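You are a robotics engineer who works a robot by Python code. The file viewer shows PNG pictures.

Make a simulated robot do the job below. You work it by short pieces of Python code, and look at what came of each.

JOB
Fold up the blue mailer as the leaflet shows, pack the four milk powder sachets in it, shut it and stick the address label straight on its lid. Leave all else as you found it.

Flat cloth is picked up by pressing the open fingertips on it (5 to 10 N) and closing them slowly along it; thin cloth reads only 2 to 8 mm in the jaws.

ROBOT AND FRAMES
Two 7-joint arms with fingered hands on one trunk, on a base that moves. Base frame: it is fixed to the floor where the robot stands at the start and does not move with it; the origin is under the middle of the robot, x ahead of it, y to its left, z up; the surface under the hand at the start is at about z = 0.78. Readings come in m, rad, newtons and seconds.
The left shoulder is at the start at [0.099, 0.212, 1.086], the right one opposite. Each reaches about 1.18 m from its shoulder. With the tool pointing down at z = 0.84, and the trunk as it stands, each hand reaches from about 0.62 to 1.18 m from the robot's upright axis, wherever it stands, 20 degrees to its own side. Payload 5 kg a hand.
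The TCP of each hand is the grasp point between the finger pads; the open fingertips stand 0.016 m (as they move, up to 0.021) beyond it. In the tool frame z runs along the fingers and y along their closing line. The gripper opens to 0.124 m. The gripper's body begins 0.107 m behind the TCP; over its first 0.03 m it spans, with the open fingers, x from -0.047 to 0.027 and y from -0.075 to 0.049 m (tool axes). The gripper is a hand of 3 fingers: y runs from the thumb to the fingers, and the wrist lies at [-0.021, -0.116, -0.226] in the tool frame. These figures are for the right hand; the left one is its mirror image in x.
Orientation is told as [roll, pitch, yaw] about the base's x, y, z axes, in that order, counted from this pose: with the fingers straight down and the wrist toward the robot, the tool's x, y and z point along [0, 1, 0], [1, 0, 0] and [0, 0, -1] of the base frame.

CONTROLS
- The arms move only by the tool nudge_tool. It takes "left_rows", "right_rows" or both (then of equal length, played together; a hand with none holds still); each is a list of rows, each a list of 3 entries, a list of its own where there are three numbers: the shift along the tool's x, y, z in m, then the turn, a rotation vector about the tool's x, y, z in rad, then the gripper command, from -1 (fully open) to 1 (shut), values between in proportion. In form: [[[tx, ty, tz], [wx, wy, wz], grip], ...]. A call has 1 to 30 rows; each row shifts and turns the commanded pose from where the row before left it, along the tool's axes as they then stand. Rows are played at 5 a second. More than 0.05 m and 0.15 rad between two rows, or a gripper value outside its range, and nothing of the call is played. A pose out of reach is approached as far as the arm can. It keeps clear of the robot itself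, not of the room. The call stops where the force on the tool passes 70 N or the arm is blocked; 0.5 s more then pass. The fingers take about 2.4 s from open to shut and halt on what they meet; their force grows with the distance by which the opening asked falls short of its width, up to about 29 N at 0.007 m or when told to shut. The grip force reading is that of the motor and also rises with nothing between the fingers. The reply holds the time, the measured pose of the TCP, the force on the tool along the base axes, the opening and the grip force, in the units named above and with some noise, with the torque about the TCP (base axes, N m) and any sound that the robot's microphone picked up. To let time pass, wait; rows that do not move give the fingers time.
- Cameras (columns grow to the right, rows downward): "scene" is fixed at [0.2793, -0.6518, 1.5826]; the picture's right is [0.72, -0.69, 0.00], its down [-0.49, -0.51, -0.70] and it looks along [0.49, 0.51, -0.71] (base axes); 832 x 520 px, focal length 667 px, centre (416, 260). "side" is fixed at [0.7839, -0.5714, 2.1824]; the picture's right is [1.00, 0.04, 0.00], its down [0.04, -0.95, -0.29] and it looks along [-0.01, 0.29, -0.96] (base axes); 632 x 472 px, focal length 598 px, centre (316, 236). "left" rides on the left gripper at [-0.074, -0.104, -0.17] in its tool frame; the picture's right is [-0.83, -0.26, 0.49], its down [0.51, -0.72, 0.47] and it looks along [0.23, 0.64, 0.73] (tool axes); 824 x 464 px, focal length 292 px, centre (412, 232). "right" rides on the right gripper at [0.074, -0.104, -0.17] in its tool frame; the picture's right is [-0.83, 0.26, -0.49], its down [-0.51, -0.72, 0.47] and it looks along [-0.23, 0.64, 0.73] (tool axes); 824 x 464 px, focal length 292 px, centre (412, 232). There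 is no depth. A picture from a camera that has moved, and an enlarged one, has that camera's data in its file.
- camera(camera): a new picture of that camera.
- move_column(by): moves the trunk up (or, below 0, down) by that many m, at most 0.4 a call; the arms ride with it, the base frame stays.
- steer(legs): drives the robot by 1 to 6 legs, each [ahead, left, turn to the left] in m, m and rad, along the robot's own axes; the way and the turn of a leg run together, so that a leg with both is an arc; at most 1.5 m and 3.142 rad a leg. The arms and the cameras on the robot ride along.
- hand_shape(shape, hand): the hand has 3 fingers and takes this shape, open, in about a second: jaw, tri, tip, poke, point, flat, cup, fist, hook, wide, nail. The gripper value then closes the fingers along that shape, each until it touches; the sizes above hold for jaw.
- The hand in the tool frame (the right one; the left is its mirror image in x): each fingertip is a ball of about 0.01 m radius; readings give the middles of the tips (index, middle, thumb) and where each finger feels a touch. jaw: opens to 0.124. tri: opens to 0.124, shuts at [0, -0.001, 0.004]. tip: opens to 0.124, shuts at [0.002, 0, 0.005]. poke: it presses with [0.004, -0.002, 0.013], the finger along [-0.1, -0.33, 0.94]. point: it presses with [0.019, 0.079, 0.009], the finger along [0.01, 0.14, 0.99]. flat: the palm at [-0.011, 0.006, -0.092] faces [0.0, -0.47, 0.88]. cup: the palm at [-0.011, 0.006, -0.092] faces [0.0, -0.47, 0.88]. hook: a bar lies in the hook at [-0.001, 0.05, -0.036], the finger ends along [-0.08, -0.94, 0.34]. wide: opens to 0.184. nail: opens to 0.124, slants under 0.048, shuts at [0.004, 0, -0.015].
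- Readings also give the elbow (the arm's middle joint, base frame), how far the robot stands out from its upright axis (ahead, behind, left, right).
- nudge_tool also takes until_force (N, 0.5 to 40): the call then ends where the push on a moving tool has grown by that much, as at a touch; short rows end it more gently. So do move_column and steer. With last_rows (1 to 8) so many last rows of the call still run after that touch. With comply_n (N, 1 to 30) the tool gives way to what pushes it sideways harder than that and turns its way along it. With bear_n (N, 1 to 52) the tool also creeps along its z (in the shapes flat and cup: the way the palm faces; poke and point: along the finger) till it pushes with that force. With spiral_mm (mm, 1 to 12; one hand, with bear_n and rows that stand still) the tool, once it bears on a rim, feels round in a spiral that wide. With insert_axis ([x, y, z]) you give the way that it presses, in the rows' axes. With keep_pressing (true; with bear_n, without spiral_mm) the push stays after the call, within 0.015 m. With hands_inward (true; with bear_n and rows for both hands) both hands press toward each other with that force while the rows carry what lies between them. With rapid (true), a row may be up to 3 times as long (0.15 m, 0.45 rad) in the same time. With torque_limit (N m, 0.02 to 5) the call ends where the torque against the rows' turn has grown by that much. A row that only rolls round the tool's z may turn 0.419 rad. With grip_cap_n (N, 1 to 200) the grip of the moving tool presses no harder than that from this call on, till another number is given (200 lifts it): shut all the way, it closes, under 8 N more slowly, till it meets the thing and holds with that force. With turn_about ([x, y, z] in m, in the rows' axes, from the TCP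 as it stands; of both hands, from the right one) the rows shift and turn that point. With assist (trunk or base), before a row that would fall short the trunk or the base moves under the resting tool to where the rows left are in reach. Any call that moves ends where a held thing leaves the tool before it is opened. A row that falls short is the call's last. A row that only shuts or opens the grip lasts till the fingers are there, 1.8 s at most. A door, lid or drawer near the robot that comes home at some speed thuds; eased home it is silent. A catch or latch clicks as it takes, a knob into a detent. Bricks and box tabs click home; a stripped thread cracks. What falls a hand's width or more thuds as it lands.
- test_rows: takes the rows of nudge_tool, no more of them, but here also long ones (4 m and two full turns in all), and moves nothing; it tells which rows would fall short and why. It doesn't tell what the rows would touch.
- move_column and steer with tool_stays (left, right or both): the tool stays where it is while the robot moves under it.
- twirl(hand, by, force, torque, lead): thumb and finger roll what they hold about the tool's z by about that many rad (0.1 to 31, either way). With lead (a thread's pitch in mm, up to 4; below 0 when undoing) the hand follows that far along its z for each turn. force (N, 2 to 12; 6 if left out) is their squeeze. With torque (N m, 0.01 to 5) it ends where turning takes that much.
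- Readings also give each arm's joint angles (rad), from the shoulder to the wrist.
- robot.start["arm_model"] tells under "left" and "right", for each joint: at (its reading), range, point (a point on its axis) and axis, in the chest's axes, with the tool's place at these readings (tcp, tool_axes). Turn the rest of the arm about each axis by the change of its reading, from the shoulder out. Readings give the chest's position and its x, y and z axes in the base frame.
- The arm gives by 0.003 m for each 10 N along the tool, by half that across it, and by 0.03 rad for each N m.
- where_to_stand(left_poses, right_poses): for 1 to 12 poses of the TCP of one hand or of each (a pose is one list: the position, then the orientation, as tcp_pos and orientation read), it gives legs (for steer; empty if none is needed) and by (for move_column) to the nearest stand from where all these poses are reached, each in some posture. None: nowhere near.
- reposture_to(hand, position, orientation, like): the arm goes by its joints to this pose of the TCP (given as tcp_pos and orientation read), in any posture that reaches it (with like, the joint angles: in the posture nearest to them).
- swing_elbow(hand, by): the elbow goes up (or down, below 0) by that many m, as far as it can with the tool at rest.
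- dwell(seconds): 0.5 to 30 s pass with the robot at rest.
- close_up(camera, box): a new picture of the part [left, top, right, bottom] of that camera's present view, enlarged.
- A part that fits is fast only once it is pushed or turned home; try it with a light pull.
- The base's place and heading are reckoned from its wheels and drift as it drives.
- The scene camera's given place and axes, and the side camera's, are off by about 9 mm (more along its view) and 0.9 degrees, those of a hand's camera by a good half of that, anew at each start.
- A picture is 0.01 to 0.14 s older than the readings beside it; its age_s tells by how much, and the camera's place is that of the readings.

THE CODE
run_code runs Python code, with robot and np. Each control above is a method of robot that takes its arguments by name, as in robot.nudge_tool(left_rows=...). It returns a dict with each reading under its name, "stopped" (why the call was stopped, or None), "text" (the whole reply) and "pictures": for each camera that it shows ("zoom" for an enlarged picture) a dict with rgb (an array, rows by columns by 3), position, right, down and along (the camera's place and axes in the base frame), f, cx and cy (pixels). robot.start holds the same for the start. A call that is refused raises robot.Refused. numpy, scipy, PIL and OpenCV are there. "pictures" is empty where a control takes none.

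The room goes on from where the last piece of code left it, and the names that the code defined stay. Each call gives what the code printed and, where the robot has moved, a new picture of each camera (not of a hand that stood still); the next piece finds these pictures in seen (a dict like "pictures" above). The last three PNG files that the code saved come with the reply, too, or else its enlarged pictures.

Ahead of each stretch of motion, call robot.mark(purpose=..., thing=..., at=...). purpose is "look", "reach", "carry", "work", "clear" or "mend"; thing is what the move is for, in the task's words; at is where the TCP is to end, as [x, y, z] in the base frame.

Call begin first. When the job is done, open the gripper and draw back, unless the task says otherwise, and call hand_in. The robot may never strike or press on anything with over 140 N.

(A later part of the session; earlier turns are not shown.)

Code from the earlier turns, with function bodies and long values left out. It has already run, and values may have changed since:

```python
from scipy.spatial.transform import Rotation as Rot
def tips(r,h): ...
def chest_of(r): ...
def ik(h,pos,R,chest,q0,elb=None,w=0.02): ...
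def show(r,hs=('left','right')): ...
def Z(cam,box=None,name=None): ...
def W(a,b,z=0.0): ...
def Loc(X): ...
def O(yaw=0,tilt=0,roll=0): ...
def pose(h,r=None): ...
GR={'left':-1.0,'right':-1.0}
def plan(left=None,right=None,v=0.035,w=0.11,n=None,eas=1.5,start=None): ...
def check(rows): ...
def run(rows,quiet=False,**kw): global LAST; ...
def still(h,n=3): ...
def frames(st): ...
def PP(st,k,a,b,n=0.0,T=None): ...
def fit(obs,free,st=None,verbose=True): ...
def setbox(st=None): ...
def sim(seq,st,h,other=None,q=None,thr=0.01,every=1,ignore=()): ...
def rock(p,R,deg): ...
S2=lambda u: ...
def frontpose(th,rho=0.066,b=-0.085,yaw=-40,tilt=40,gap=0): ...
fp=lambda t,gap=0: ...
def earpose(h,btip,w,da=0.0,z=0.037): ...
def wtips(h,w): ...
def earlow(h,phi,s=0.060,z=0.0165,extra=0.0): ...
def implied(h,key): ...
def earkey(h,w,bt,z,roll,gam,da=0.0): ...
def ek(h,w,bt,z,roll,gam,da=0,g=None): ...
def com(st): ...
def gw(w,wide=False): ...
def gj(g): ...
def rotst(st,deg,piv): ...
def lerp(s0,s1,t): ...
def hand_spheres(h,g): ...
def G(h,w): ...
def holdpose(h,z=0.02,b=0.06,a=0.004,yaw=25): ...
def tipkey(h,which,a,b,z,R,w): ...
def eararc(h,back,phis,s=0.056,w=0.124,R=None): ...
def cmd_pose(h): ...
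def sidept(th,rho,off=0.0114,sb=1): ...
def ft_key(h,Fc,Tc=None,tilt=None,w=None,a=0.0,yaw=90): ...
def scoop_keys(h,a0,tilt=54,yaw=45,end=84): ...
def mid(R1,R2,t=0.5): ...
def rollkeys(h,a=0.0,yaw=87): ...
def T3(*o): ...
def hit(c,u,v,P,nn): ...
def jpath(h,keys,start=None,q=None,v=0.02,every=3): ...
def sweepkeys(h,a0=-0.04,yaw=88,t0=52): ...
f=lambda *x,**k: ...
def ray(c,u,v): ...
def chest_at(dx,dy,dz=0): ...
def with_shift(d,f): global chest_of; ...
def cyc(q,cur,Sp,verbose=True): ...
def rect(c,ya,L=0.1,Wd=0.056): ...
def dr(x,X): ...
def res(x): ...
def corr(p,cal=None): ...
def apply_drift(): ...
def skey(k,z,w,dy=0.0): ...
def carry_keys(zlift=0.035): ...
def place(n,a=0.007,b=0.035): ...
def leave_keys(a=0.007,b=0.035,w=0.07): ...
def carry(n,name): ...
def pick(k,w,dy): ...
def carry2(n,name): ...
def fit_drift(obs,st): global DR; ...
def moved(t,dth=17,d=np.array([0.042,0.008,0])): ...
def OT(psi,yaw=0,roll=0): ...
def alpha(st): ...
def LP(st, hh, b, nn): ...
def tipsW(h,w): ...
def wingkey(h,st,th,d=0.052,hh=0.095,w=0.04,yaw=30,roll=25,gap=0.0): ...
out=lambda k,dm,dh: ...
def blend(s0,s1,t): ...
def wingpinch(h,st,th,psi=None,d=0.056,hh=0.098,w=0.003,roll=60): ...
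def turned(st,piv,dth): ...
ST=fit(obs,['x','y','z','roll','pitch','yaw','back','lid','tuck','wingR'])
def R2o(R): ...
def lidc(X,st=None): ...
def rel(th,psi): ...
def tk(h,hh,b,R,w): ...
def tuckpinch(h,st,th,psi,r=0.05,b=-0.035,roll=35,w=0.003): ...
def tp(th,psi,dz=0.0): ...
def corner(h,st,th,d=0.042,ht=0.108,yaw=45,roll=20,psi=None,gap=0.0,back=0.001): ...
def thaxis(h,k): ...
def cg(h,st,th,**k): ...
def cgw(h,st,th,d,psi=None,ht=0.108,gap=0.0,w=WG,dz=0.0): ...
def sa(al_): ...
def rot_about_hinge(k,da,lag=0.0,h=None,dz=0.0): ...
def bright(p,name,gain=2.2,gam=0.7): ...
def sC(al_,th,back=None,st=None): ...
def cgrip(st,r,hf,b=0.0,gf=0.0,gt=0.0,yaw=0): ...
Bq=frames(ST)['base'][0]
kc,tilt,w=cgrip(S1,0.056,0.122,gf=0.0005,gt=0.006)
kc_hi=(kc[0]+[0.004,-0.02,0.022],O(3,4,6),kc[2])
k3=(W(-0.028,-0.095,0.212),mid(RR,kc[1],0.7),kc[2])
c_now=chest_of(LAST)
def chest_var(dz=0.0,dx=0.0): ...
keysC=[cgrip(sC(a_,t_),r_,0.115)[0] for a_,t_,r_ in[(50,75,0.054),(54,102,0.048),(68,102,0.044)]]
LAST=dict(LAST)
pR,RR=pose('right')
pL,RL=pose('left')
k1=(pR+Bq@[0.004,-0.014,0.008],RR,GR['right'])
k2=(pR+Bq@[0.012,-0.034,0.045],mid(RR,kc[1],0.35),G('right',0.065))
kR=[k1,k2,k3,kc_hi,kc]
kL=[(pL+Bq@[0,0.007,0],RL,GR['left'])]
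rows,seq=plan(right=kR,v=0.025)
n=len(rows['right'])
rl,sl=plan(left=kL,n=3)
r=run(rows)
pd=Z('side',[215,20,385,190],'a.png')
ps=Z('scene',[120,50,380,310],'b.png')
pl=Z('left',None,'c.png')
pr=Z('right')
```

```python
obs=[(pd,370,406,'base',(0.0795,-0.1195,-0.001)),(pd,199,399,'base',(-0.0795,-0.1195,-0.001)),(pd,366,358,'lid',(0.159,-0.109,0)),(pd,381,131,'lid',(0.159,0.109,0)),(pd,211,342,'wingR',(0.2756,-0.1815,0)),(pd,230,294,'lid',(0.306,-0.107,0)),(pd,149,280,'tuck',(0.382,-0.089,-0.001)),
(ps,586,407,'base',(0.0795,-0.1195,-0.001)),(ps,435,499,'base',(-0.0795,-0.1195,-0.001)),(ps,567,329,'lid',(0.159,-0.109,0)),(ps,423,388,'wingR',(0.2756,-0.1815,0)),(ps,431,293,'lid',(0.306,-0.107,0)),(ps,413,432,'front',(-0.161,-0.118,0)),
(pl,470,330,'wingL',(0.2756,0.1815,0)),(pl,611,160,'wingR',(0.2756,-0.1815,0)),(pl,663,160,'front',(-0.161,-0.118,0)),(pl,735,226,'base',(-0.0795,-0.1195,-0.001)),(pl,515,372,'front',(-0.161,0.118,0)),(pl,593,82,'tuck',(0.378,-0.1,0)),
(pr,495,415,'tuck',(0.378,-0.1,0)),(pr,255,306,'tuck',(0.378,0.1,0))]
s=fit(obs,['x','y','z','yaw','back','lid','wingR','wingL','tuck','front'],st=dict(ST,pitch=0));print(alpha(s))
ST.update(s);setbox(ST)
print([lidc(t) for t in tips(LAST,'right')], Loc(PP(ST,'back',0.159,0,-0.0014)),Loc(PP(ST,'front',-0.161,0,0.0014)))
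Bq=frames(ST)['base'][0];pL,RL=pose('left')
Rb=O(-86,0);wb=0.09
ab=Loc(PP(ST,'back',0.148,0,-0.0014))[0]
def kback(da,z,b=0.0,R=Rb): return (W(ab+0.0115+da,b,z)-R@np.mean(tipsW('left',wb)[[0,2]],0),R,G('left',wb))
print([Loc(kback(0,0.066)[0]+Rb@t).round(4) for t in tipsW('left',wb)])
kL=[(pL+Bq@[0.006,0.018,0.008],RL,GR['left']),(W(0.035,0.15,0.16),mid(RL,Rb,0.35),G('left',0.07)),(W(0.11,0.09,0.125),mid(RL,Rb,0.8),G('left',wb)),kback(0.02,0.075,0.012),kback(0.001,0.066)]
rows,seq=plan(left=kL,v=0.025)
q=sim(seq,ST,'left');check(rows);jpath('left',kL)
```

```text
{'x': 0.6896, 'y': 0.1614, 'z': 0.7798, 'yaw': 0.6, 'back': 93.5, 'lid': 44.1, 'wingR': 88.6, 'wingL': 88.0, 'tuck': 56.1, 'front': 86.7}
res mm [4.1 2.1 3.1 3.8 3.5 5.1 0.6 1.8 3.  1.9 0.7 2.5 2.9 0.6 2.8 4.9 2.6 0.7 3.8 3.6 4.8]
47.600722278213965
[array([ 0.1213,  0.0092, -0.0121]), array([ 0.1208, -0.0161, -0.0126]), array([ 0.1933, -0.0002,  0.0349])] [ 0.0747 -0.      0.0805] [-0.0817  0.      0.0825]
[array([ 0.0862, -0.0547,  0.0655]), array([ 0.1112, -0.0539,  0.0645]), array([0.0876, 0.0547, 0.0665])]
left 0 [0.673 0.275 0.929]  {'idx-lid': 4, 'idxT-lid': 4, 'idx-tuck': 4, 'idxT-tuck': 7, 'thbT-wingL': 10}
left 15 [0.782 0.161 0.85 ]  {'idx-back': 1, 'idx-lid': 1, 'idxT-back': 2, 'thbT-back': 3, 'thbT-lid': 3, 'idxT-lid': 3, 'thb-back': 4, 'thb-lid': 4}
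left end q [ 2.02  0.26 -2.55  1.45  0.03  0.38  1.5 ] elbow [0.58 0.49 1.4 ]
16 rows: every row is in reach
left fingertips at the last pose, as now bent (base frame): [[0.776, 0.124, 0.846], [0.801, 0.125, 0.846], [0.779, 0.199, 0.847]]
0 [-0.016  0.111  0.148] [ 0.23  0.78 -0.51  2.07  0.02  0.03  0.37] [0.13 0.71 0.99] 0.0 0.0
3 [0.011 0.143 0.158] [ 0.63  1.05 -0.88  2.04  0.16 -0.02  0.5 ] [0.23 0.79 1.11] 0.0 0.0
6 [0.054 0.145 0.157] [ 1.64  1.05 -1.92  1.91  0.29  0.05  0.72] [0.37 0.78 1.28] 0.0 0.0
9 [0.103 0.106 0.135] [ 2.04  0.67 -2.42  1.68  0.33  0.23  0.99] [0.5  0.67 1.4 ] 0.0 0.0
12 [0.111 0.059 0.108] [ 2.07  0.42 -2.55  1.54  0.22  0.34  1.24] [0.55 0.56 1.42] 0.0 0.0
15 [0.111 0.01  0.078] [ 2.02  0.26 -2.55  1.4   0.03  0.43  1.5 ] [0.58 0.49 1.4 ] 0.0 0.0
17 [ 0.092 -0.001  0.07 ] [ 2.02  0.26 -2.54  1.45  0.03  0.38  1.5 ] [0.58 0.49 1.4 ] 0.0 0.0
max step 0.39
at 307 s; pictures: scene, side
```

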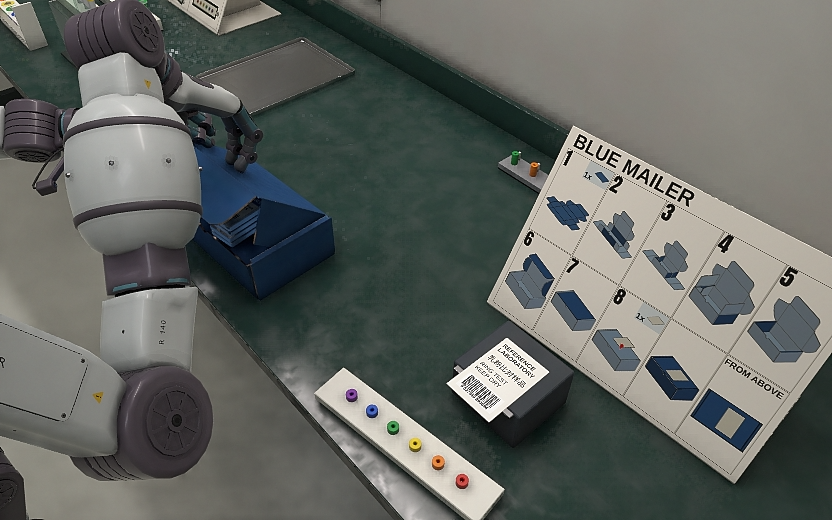

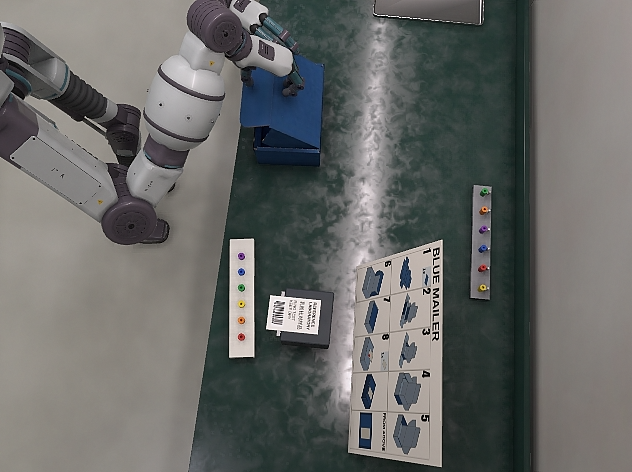

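```python
kL=[(pL+Bq@[0.008,0.018,0.010],OT(45,-35,-25),GR['left']),(W(0.03,0.155,0.175),OT(22,-38,-25),G('left',0.07)),(W(0.11,0.10,0.135),OT(3,-68,-12),G('left',wb)),kback(0.02,0.075,0.012),kback(0.001,0.066)]
rows,seq=plan(left=kL,v=0.025)
q=sim(seq,ST,'left');check(rows);jpath('left',kL,every=2)
```

```text
left 0 [0.673 0.271 0.928]  {'idxT-lid': 3, 'idx-lid': 5, 'idx-tuck': 5, 'thbT-wingL': 6, 'idxT-tuck': 8}
left 16 [0.782 0.161 0.85 ]  {'idx-back': 1, 'idx-lid': 1, 'idxT-back': 2, 'thbT-back': 3, 'thbT-lid': 3, 'idxT-lid': 3, 'thb-back': 4, 'thb-lid': 4}
left end q [ 1.44  0.54 -1.54  1.45  1.69 -0.84 -0.77] elbow [0.51 0.6  1.18]
17 rows: every row is in reach
left fingertips at the last pose, as now bent (base frame): [[0.776, 0.125, 0.846], [0.801, 0.125, 0.846], [0.78, 0.199, 0.847]]
0 [-0.016  0.11   0.149] [ 0.25  0.8  -0.53  2.08  0.05 -0.02  0.39] [0.14 0.71 0.99] 0.0 0.0
2 [-0.     0.135  0.163] [ 0.44  0.96 -0.67  2.1   0.24 -0.14  0.51] [0.19 0.76 1.06] 0.0 0.0
4 [0.024 0.154 0.174] [ 0.85  1.11 -1.03  2.06  0.61 -0.2   0.51] [0.26 0.8  1.15] 0.0 0.0
6 [0.056 0.148 0.17 ] [ 1.3   1.08 -1.45  1.93  1.36 -0.22 -0.11] [0.34 0.79 1.21] 0.0 0.0
8 [0.094 0.124 0.152] [ 1.33  0.93 -1.39  1.75  1.7  -0.48 -0.53] [0.39 0.75 1.2 ] 0.0 0.0
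10 [0.11  0.096 0.132] [ 1.38  0.8  -1.41  1.6   1.77 -0.68 -0.67] [0.44 0.7  1.19] 0.0 0.0
12 [0.111 0.062 0.111] [ 1.41  0.7  -1.45  1.53  1.74 -0.76 -0.73] [0.47 0.67 1.18] 0.0 0.0
14 [0.112 0.025 0.088] [ 1.43  0.59 -1.49  1.45  1.73 -0.84 -0.78] [0.5  0.62 1.18] 0.0 0.0
16 [0.101 0.002 0.073] [ 1.43  0.54 -1.52  1.43  1.7  -0.86 -0.79] [0.51 0.6  1.18] 0.0 0.0
17 [ 0.092 -0.001  0.07 ] [ 1.43  0.54 -1.53  1.45  1.68 -0.85 -0.77] [0.51 0.6  1.18] 0.0 0.0
max step 0.48
at 307 s; pictures: scene, side
```

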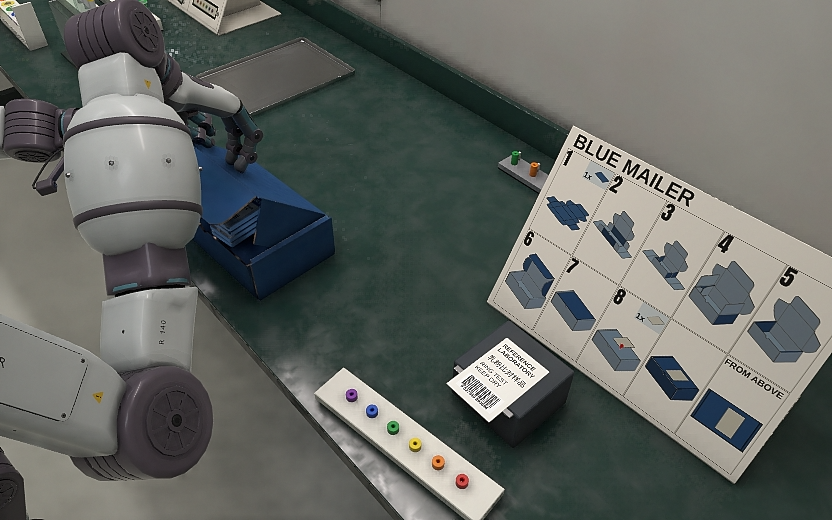

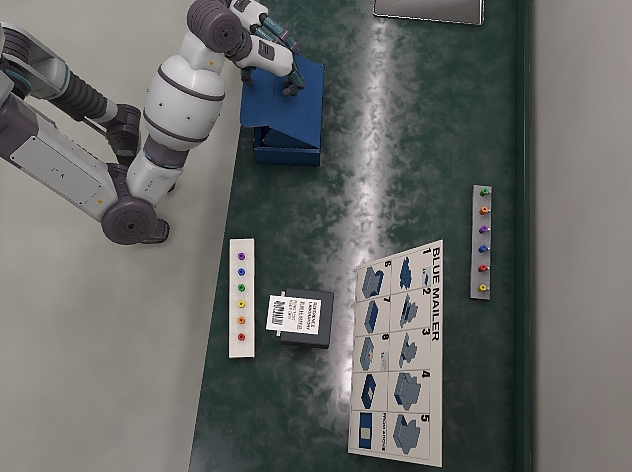

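```python
kL=[(pL+Bq@[0.005,0.019,0.014],OT(43,-32,-22),GR['left']),(W(0.015,0.16,0.185),OT(20,-32,-17),G('left',0.07)),(W(0.10,0.11,0.14),OT(3,-62,-9),G('left',wb)),kback(0.02,0.075,0.012),kback(0.001,0.066)]
rows,seq=plan(left=kL,v=0.025)
q=sim(seq,ST,'left',thr=0.012);jpath('left',kL,every=2)
```

```text
left 0 [0.671 0.269 0.928]  {'idxT-lid': 2, 'idx-lid': 3, 'idx-tuck': 3, 'thbT-wingL': 4, 'idxT-tuck': 7, 'thb-wingL': 11}
left 1 [0.673 0.277 0.934]  {'idxT-lid': 9, 'idx-lid': 12}
left 17 [0.782 0.161 0.85 ]  {'idx-back': 1, 'idx-lid': 1, 'idxT-back': 2, 'thbT-back': 3, 'thbT-lid': 3, 'idxT-lid': 3, 'thb-back': 4, 'thb-lid': 4}
left end q [ 1.19  0.49 -1.14  1.45  1.44 -1.08 -0.77] elbow [0.47 0.58 1.09]
0 [-0.017  0.108  0.148] [ 0.23  0.78 -0.52  2.09  0.03 -0.03  0.38] [0.13 0.71 0.99] 0.0 0.0
2 [-0.012  0.126  0.162] [ 0.3   0.85 -0.54  2.16  0.16 -0.25  0.47] [0.16 0.73 1.02] 0.0 0.0
4 [0.002 0.151 0.179] [ 0.5   0.99 -0.65  2.18  0.42 -0.45  0.5 ] [0.21 0.77 1.08] 0.0 0.0
6 [0.021 0.159 0.184] [ 0.73  1.02 -0.78  2.13  0.75 -0.59  0.37] [0.26 0.78 1.11] 0.0 0.0
8 [0.057 0.145 0.171] [ 0.93  0.95 -0.91  1.96  1.11 -0.66 -0.01] [0.32 0.76 1.12] 0.0 0.0
10 [0.092 0.122 0.15 ] [ 1.05  0.82 -0.98  1.77  1.33 -0.81 -0.32] [0.37 0.72 1.11] 0.0 0.0
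12 [0.103 0.096 0.13 ] [ 1.12  0.72 -1.02  1.65  1.42 -0.93 -0.5 ] [0.41 0.68 1.11] 0.0 0.0
14 [0.109 0.06  0.109] [ 1.16  0.63 -1.07  1.55  1.45 -1.   -0.63] [0.44 0.64 1.1 ] 0.0 0.0
16 [0.111 0.024 0.087] [ 1.19  0.53 -1.11  1.45  1.46 -1.07 -0.75] [0.47 0.6  1.1 ] 0.0 0.0
18 [0.101 0.002 0.073] [ 1.2   0.49 -1.14  1.43  1.45 -1.09 -0.79] [0.48 0.58 1.09] 0.0 0.0
19 [ 0.092 -0.001  0.07 ] [ 1.19  0.49 -1.15  1.45  1.44 -1.08 -0.77] [0.47 0.58 1.09] 0.0 0.0
max step 0.19
at 307 s; pictures: none, as the robot has not moved
```

```python
robot.mark(purpose='reach',thing='back wall of the mailer (backstop)',at=[float(x) for x in kL[-1][0]])
r=run(rows);print(LAST['right_ft_force'],LAST.get('right_touch'))
pd=Z('side',[215,20,385,190],'a.png');ps=Z('scene',[120,50,380,310],'b.png');pl=Z('left');pr=Z('right',None,'c.png')
print([Loc(t).round(4) for t in tips(LAST,'left')])
```

```text
t 311.2 stopped None
left [0.7812, 0.1608, 0.8494] ori [  0.2   0.1 -85.5] F [0.4, 0.8, 0.4] w 0.0902 gf 0.1 q [1.25, 0.51, -1.253, 1.45, 1.501, -1.018, -0.766] elb [0.4826, 0.5897, 1.1159]
right_touch [None, [-0.0207, 0.0417, 0.0163], None]
["left joints allow a turn about the tool's z of: [2.443, -0.873]"]
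[0.7, -0.3, 1.2] [None, [-0.0207, 0.0417, 0.0163], None]
[array([ 0.0865, -0.0562,  0.064 ]), array([ 0.1113, -0.0547,  0.0643]), array([0.088 , 0.0548, 0.0653])]
at 311 s; pictures: scene, left, side, a.png, b.png, c.png
```

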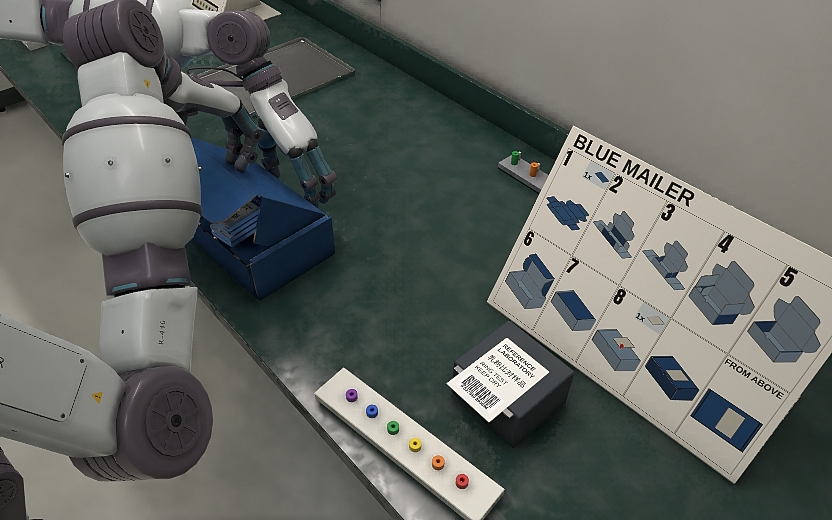

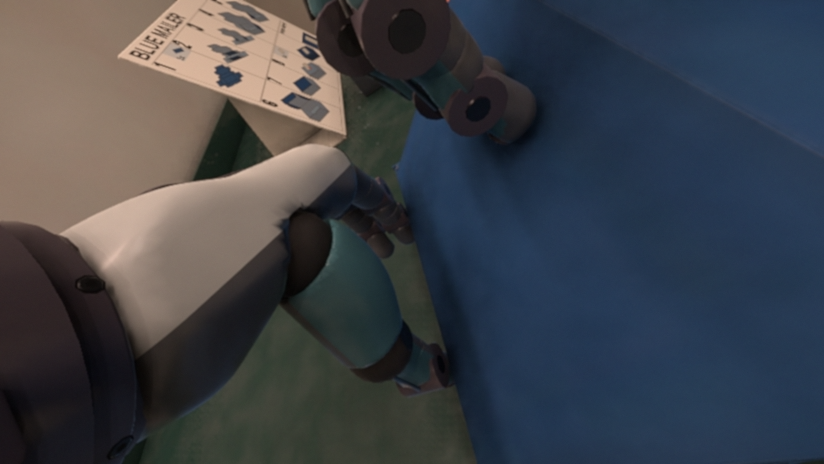

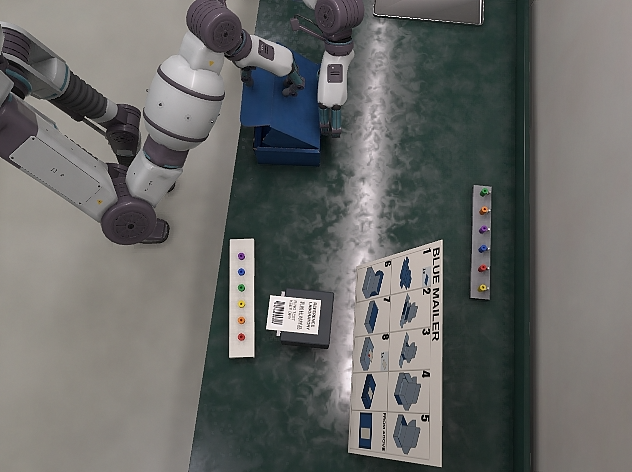

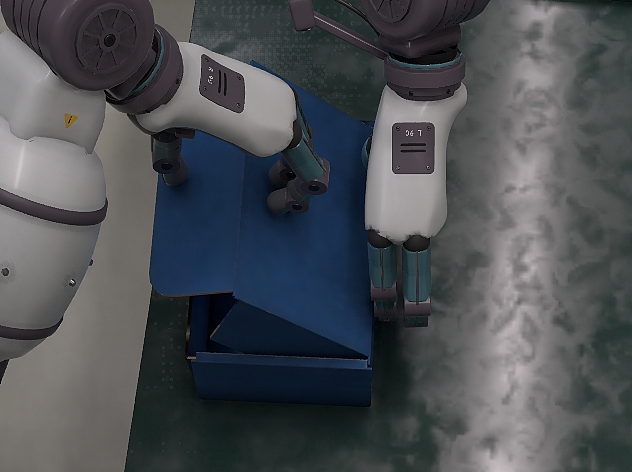

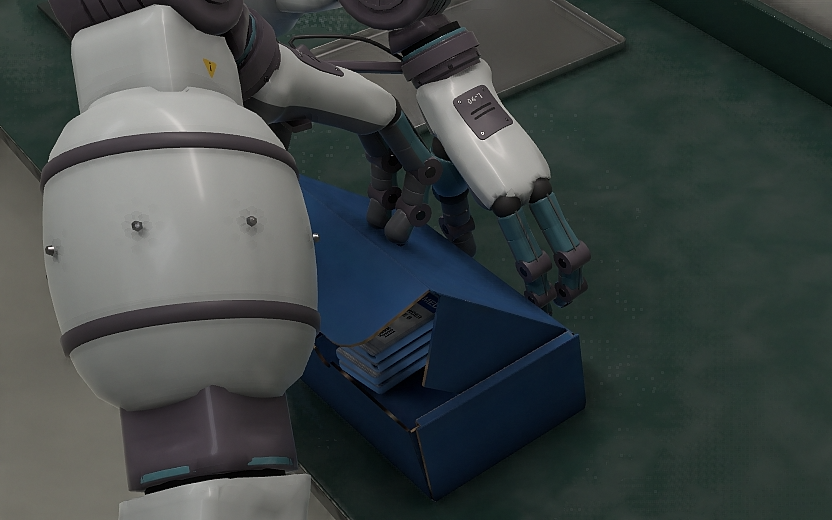

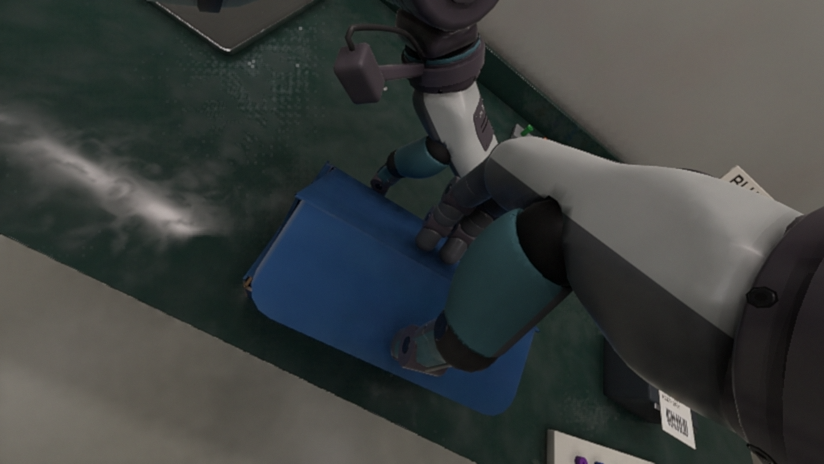

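```python
from scipy.optimize import brentq
WC=(1-GR['right'])/2*0.184;print(WC,w)
WC=0.0663
def cg2(al_,th,r_,gf=0.0,back=None,st=None):
    s_=sC(al_,th,back,st);hf=brentq(lambda x:cgrip(s_,r_,x,gf=gf)[2]-WC,0.05,0.145)
    k,tilt,w_=cgrip(s_,r_,hf,gf=gf);return (k[0],k[1],GR['right']),tilt,hf,s_
profC=[(48,59,0.056,93.5),(49.5,75,0.054,93),(51.5,90,0.051,92),(53.5,102,0.048,92)]
KC=[]
for a_,t_,r_,bk in profC:
    k,tilt,hf,s_=cg2(a_,t_,r_,back=bk);KC.append(k);print(round(tilt),round(hf,3),Loc(PP(s_,'tuck',0.382,0,-0.0014)).round(4))
rows,seq=plan(right=KC,v=0.009);print(len(rows['right']))
sim(seq,lambda t:sC(48+5*t,56+46*t),'right',ignore=('-tuck','-lid'),thr=0.012)
robot.mark(purpose='work',thing='tuck flap of the lid',at=[float(x) for x in KC[-1][0]])
r=run(rows);print(LAST['left_ft_force'],LAST.get('left_touch'))
pd=Z('side',[215,20,385,190],'a.png');ps=Z('scene',[160,120,350,310],'b.png');pl=Z('left');pr=Z('right',None,'c.png')
```

```text
0.0663238960276043 0.0663238960276043
-3 0.119 [-0.109   0.      0.1579]
4 0.111 [-0.1011 -0.      0.134 ]
8 0.1 [-0.088   0.      0.1134]
9 0.088 [-0.0755 -0.      0.0993]
8
right end q [ 0.62  0.4  -0.79  2.2  -0.05 -1.61  0.86] elbow [ 0.3  -0.2   0.93]
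t 313.3 stopped None
right [0.6581, 0.1613, 0.9184] ori [-0.2 -8.2  1. ] F [-2.5, 0.6, 2.7] w 0.0663 gf 5.1 q [0.614, 0.396, -0.785, 2.197, -0.047, -1.62, 0.85] elb [0.3021, -0.1977, 0.9293]
left_touch [[-0.0191, 0.0586, -0.0119], None, [-0.0111, -0.058, -0.0098]]
right_touch [[0.0092, 0.0351, 0.0118], [-0.017, 0.0398, 0.0164], [-0.0001, -0.0391, 0.0085]]
["right joints allow a turn about the tool's z of: [1.396, -4.712]"]
[1.8, -0.4, 0.4] [[-0.0191, 0.0586, -0.0119], None, [-0.0111, -0.058, -0.0098]]
at 313 s; pictures: scene, right, side, a.png, b.png, c.png
```

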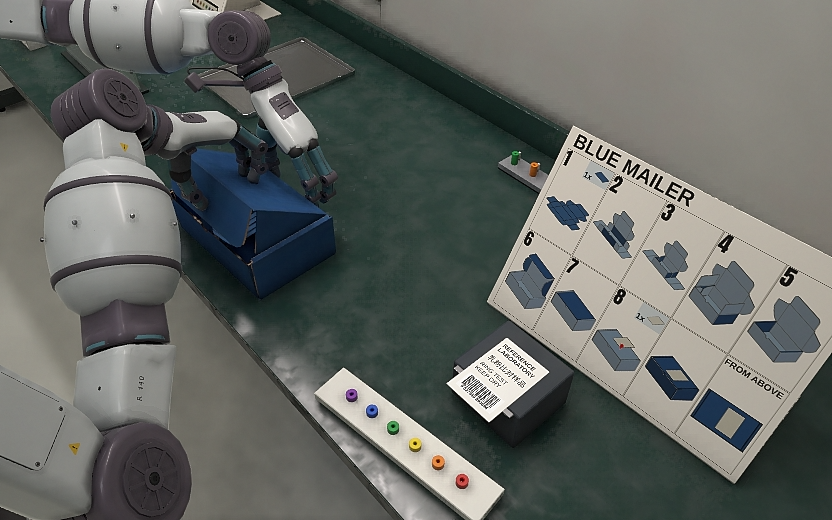

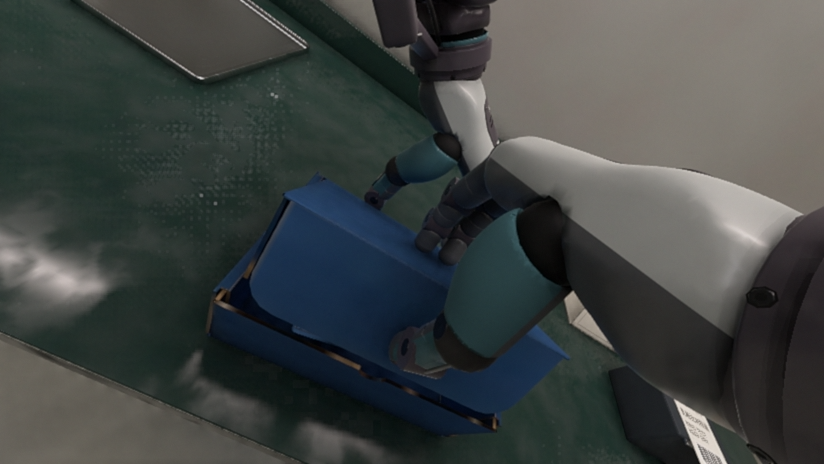

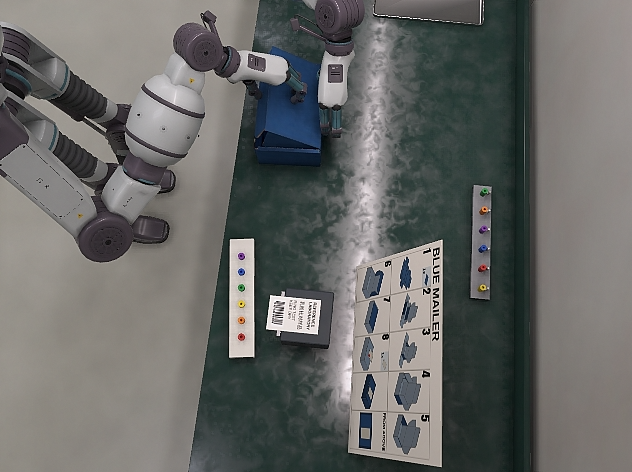

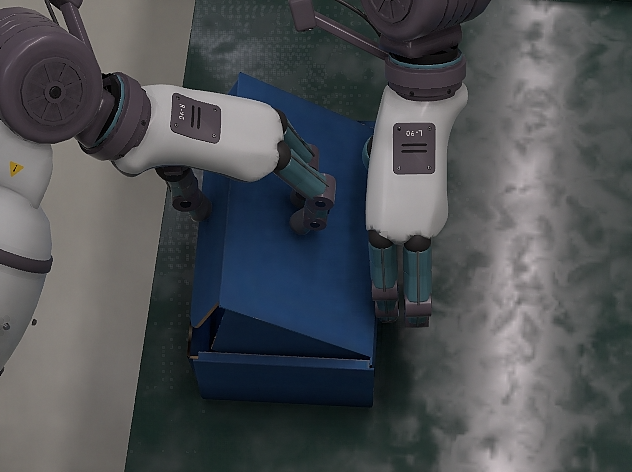

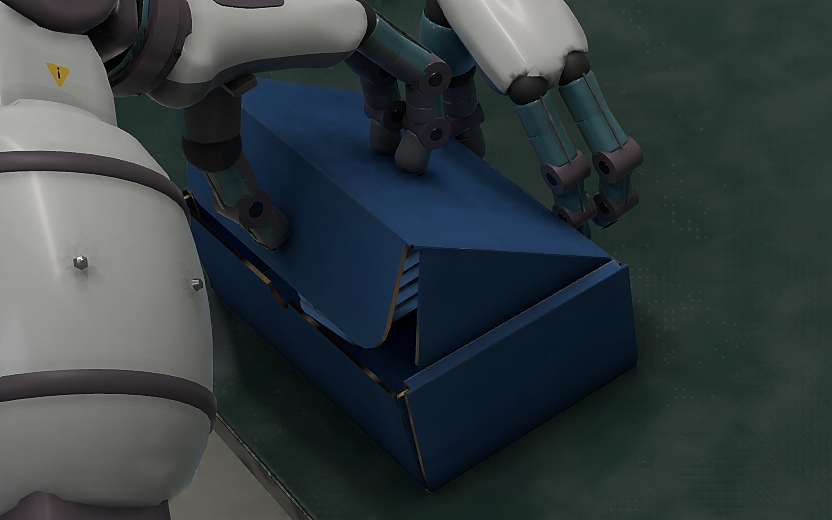

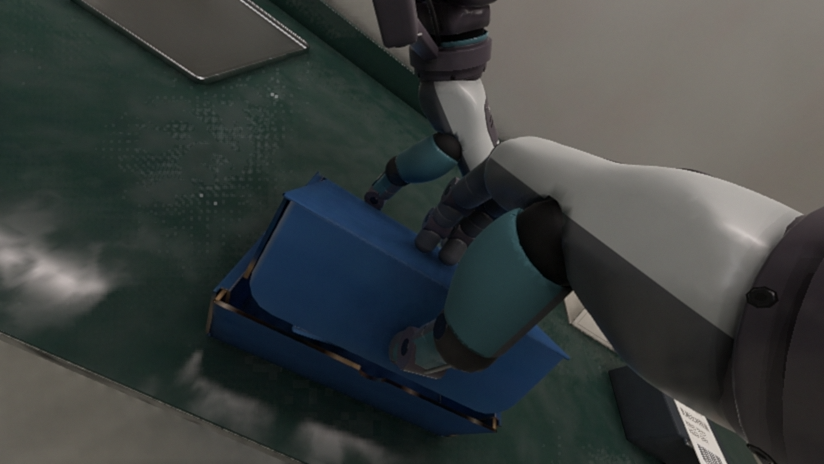

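```python
z1=Z('side',[245,115,295,170]);bright(z1,'a.png',1.6)
z2=Z('scene',[215,225,285,285]);bright(z2,'b.png',1.8)
z3=Z('right',[190,250,370,380]);bright(z3,'c.png',1.8)
```

```text
at 313 s; pictures: a.png, b.png, c.png
```

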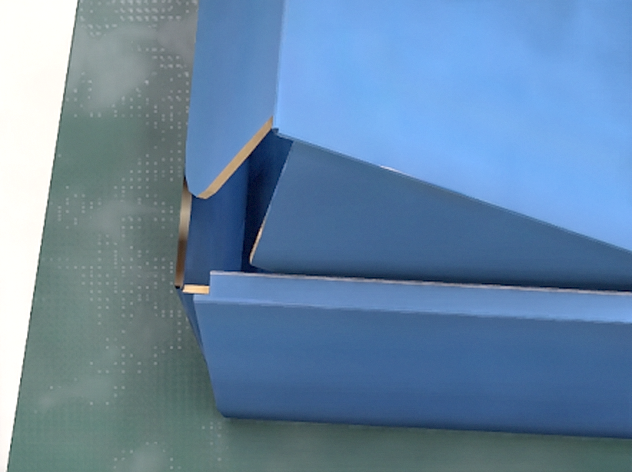

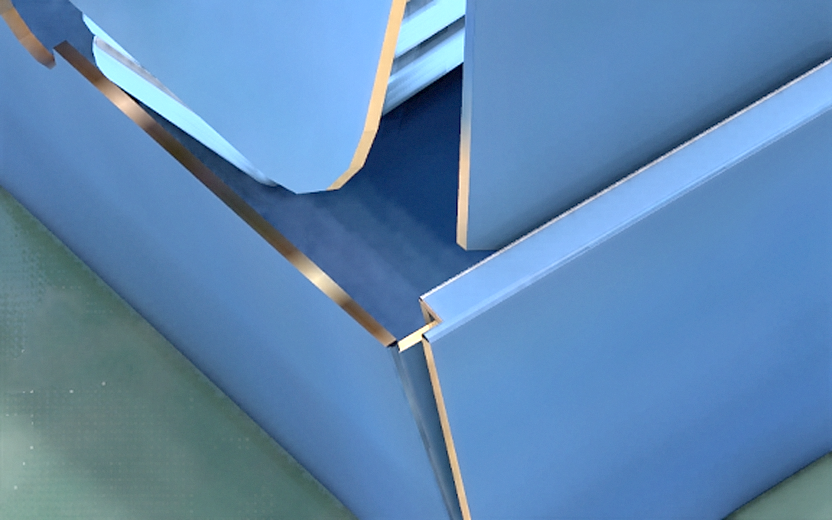

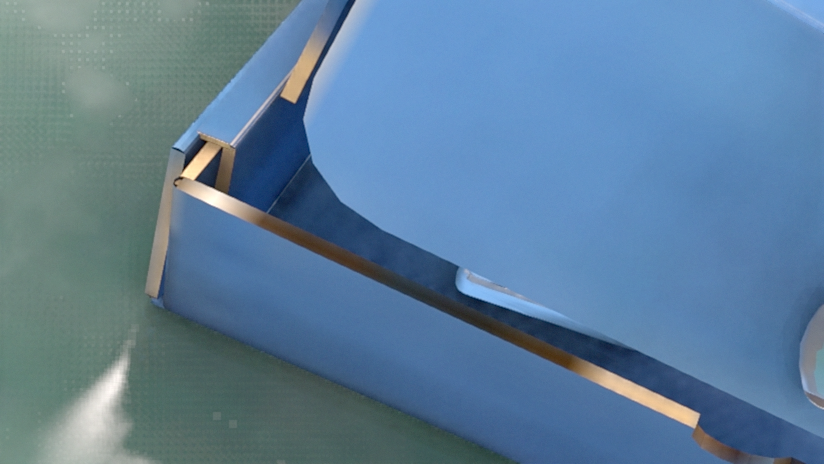

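```python
def tri(*o):
    X=T3(*o);X=X[0] if isinstance(X,tuple) else X
    return Loc(X).round(4)
print('tuck tip',tri((z1,186,176),(z2,300,194)),tri((z1,190,192),(z2,333,189)))
print('wall inner top',tri((z1,184,286),(z2,397,341)),'outer',tri((z1,176,286),(z2,387,346)))
print('crease',tri((z1,275,130),(ps,412,245)))
print('wing tip',tri((z1,257,267),(z2,466,249)))
print([Loc(t).round(4) for t in tips(LAST,'right')])
```

```text
Traceback (most recent call last):
  File "code199", line 2, in tri
    X=T3(*o);X=X[0] if isinstance(X,tuple) else X
  File "code100", line 5, in T3
    x=tri([(corr(p),u,v) for p,u,v in o]);x=x[0] if isinstance(x,tuple) else x;return x
  File "code199", line 2, in tri
    X=T3(*o);X=X[0] if isinstance(X,tuple) else X
  File "code100", line 5, in T3
    x=tri([(corr(p),u,v) for p,u,v in o]);x=x[0] if isinstance(x,tuple) else x;return x
                             ^^^^^
ValueError: not enough values to unpack (expected 3, got 2)
at 313 s; pictures: none, as the robot has not moved
```

```python
def tri(obs):
    A=np.zeros((3,3));b=np.zeros(3)
    for p,u,v in obs:
        d=np.array(p['along'])+np.array(p['right'])*(u-p['cx'])/p['f']+np.array(p['down'])*(v-p['cy'])/p['f'];d/=np.linalg.norm(d)
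        M=np.eye(3)-np.outer(d,d);A+=M;b+=M@np.array(p['position'])
    return np.linalg.solve(A,b)
def TL(*o): return Loc(T3(*o)).round(4)
print('tuck tip',TL((z1,186,176),(z2,300,194)),TL((z1,190,192),(z2,333,189)))
print('wall inner top',TL((z1,184,286),(z2,397,341)),'outer',TL((z1,176,286),(z2,387,346)))
print('crease',TL((z1,275,130),(ps,412,245)))
print('wing tip',TL((z1,257,267),(z2,466,249)))
print([Loc(t).round(4) for t in tips(LAST,'right')])
```

```text
tuck tip [-0.0809 -0.0926  0.0995] [-0.0785 -0.1002  0.1044]
wall inner top [-0.0813 -0.1175  0.0814] outer [-0.0835 -0.1178  0.0819]
crease [-0.0497 -0.1108  0.1669]
wing tip [-0.0613 -0.1121  0.086 ]
[array([0.009 , 0.0091, 0.1395]), array([ 0.0103, -0.0158,  0.1396]), array([-0.0767, -0.0004,  0.1278])]
at 313 s; pictures: none, as the robot has not moved
```

```python
Hh=W(0.0768,0,0.081);ax=-Bq[:,1]
kA=(KC[-1][0]+Bq@np.array([0.8,0,-0.58])*0.0042,KC[-1][1],GR['right'])
KD=[kA,rot_about_hinge(kA,5),rot_about_hinge(kA,10.5)]
for k in KD: print([Loc(k[0]+k[1]@t).round(4) for t in tipsW('right',WC)[[0,2]]])
rows,seq=plan(right=KD,v=0.005,start={'right':KC[-1]});print(len(rows['right']))
robot.mark(purpose='work',thing='lid and tuck flap of the mailer',at=[float(x) for x in KD[-1][0]])
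r=run(rows,until_force=9);print(LAST['left_ft_force'])
z1=Z('side',[235,50,345,175]);bright(z1,'a.png',1.6)
z2=Z('scene',[190,180,310,300]);bright(z2,'b.png',1.8)
z3=Z('right',[170,200,530,450]);bright(z3,'c.png',1.8)
```

```text
[array([0.0149, 0.009 , 0.1382]), array([-0.0696, -0.    ,  0.1265])]
[array([0.0101, 0.009 , 0.1326]), array([-0.073 ,  0.    ,  0.1136])]
[array([0.0055, 0.009 , 0.126 ]), array([-0.0754,  0.    ,  0.0991])]
7
t 315.3 stopped None
right [0.6526, 0.161, 0.8972] ori [  0.  -18.8   0.6] F [-2.2, 0.7, 3.0] w 0.0662 gf 1.4 q [0.525, 0.449, -0.855, 2.211, -0.281, -1.438, 0.946] elb [0.2622, -0.2208, 0.9213]
left_touch [[-0.0192, 0.0584, -0.0124], None, None]
right_touch [None, [-0.0207, 0.0386, 0.0161], [0.0001, -0.038, 0.0078]]
["right joints allow a turn about the tool's z of: [1.745, -5.411]"]
[1.7, 0.1, -0.6]
at 315 s; pictures: scene, right, side, a.png, b.png, c.png
```

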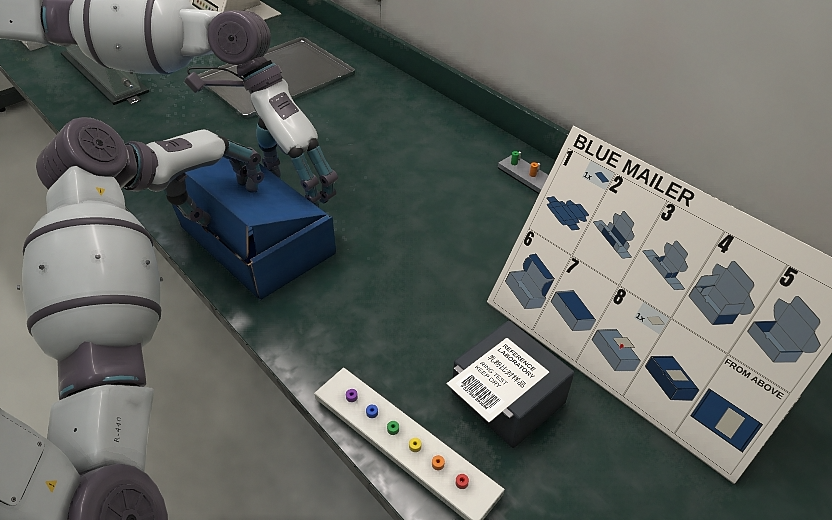

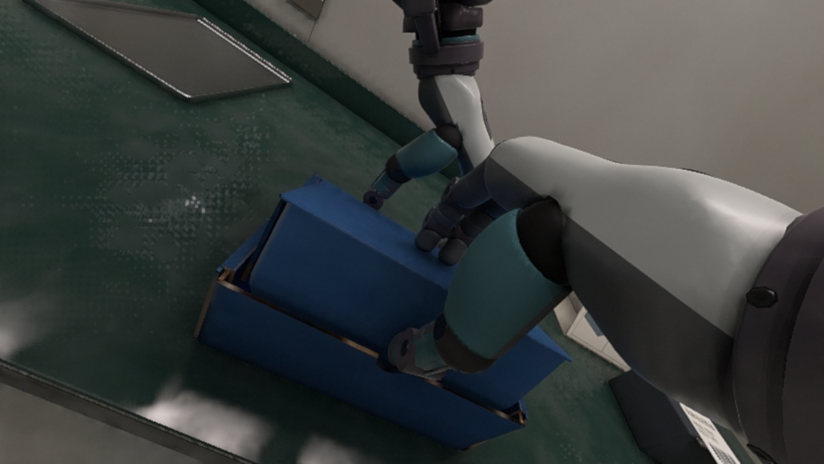

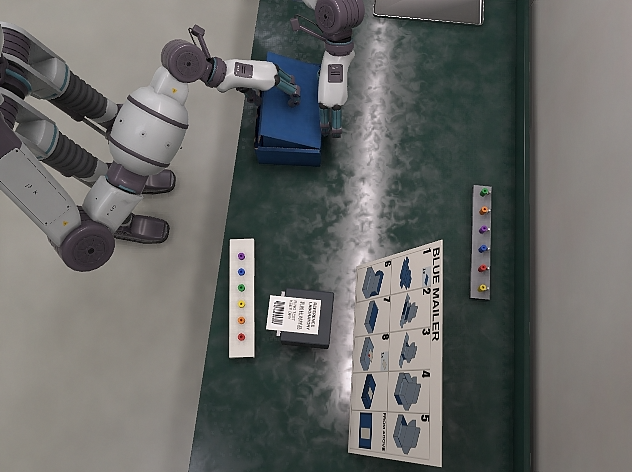

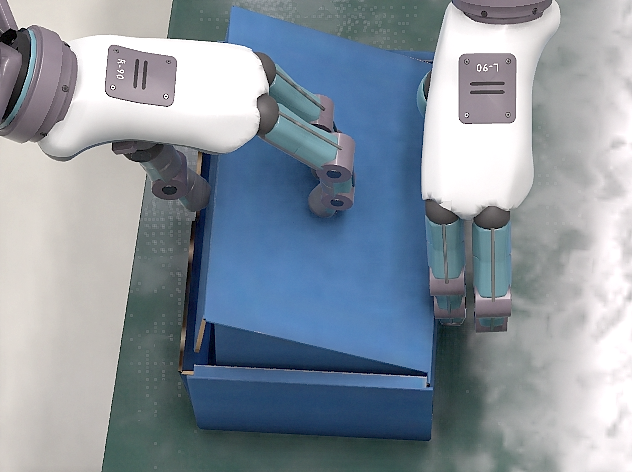

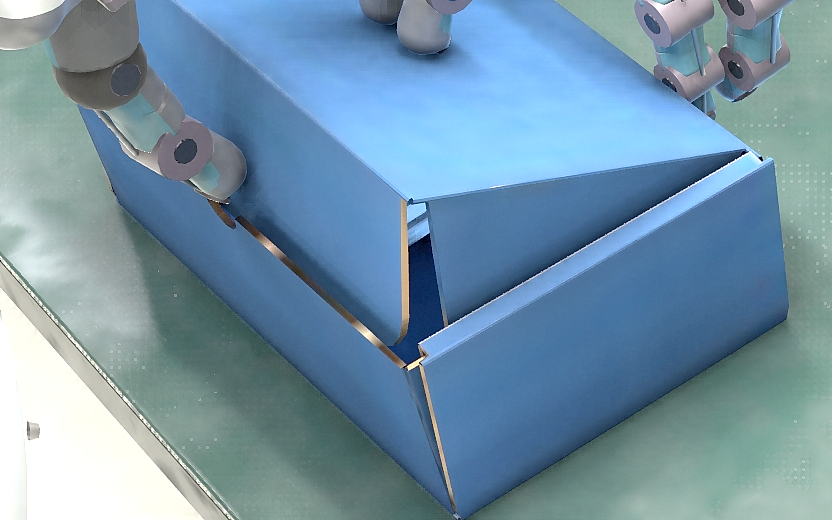

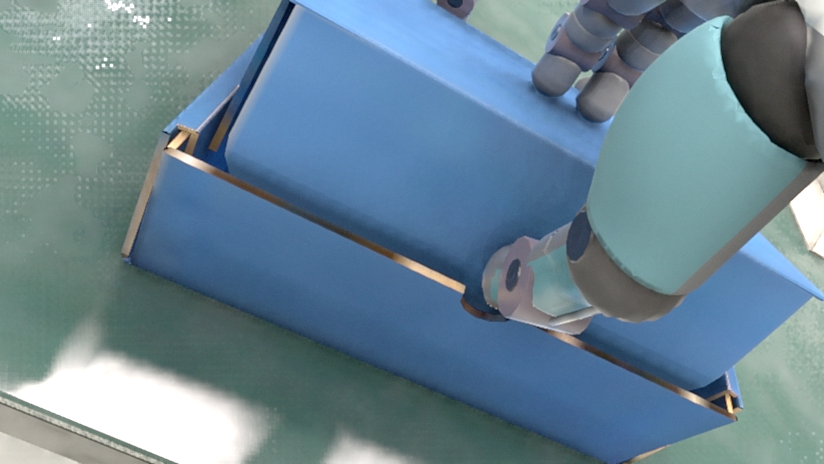

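```python
k13=rot_about_hinge(kA,13)
F0=kA[0]+kA[1]@np.mean(tipsW('right',WC)[:2],0)
def fkey(da,tilt,w_,out=0.0):
    Q=Rot.from_rotvec(ax*np.radians(da)).as_matrix();v=Q@(F0-Hh);v=v*(1+out/np.linalg.norm(v));R=O(0,tilt)
    return (Hh+v-R@np.mean(tipsW('right',w_)[:2],0),R,G('right',w_))
KE=[k13,fkey(14.5,20,0.082),fkey(22,18,0.092,0.003),fkey(30,16,0.092,0.006),fkey(39,15,0.092,0.008)]
for k in KE: print([Loc(k[0]+k[1]@t).round(4) for t in tipsW('right',(1-k[2])/2*0.184)[[0,2]]])
rows,seq=plan(right=KE,v=0.005,start={'right':KD[-1]});print(len(rows['right']))
sim(seq,lambda t:sC(65+25*t,104-16*t,back=91),'right',ignore=('T-lid','thbT-tuck'),thr=0.008)
r=run(rows,until_force=10);print(LAST['left_ft_force'],[Loc(t).round(4) for t in tips(LAST,'right')])
z1=Z('side',[235,50,345,175]);bright(z1,'a.png',1.6)
z2=Z('scene',[160,140,350,310]);bright(z2,'b.png',1.8)
z3=Z('right',[150,120,650,464]);bright(z3,'c.png',1.8)
```

```text
[array([0.0036, 0.009 , 0.1228]), array([-0.0761, -0.    ,  0.0924])]
[array([0.0026, 0.009 , 0.1209]), array([-0.0927,  0.    ,  0.0873])]
[array([-0.0048,  0.0089,  0.1121]), array([-0.1107, -0.0001,  0.0787])]
[array([-0.0112,  0.0087,  0.1012]), array([-0.1182, -0.0003,  0.0716])]
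[array([-0.0152,  0.0087,  0.0874]), array([-0.1227, -0.0003,  0.0597])]
13
right 0 [0.654 0.161 0.895]  {'thbT-front': 8}
right 1 [0.653 0.161 0.892]  {'thbT-front': 4}
right 2 [0.649 0.161 0.89 ]  {'thbT-front': 0}
right 3 [0.644 0.161 0.888]  {'thbT-front': 2}
right 4 [0.64  0.161 0.885]  {'thbT-front': 7}
right end q [ 0.47  0.46 -0.88  2.21 -0.28 -1.43  0.97] elbow [ 0.23 -0.23  0.92]
t 318.5 stopped None
right [0.6218, 0.1584, 0.8603] ori [  0.  -16.1   0.8] F [1.7, -0.9, 9.0] w 0.0947 gf 0.0 q [0.464, 0.468, -0.876, 2.213, -0.297, -1.422, 0.974] elb [0.2317, -0.2274, 0.9157]
right_touch [None, [-0.0147, 0.0583, 0.0163], None]
["right joints allow a turn about the tool's z of: [1.745, -5.411]"]
[-0.1, 0.0, -0.5] [array([-0.0122,  0.007 ,  0.0902]), array([-0.01  , -0.0174,  0.0914]), array([-0.1219, -0.0025,  0.0599])]
at 318 s; pictures: scene, right, side, a.png, b.png, c.png
```

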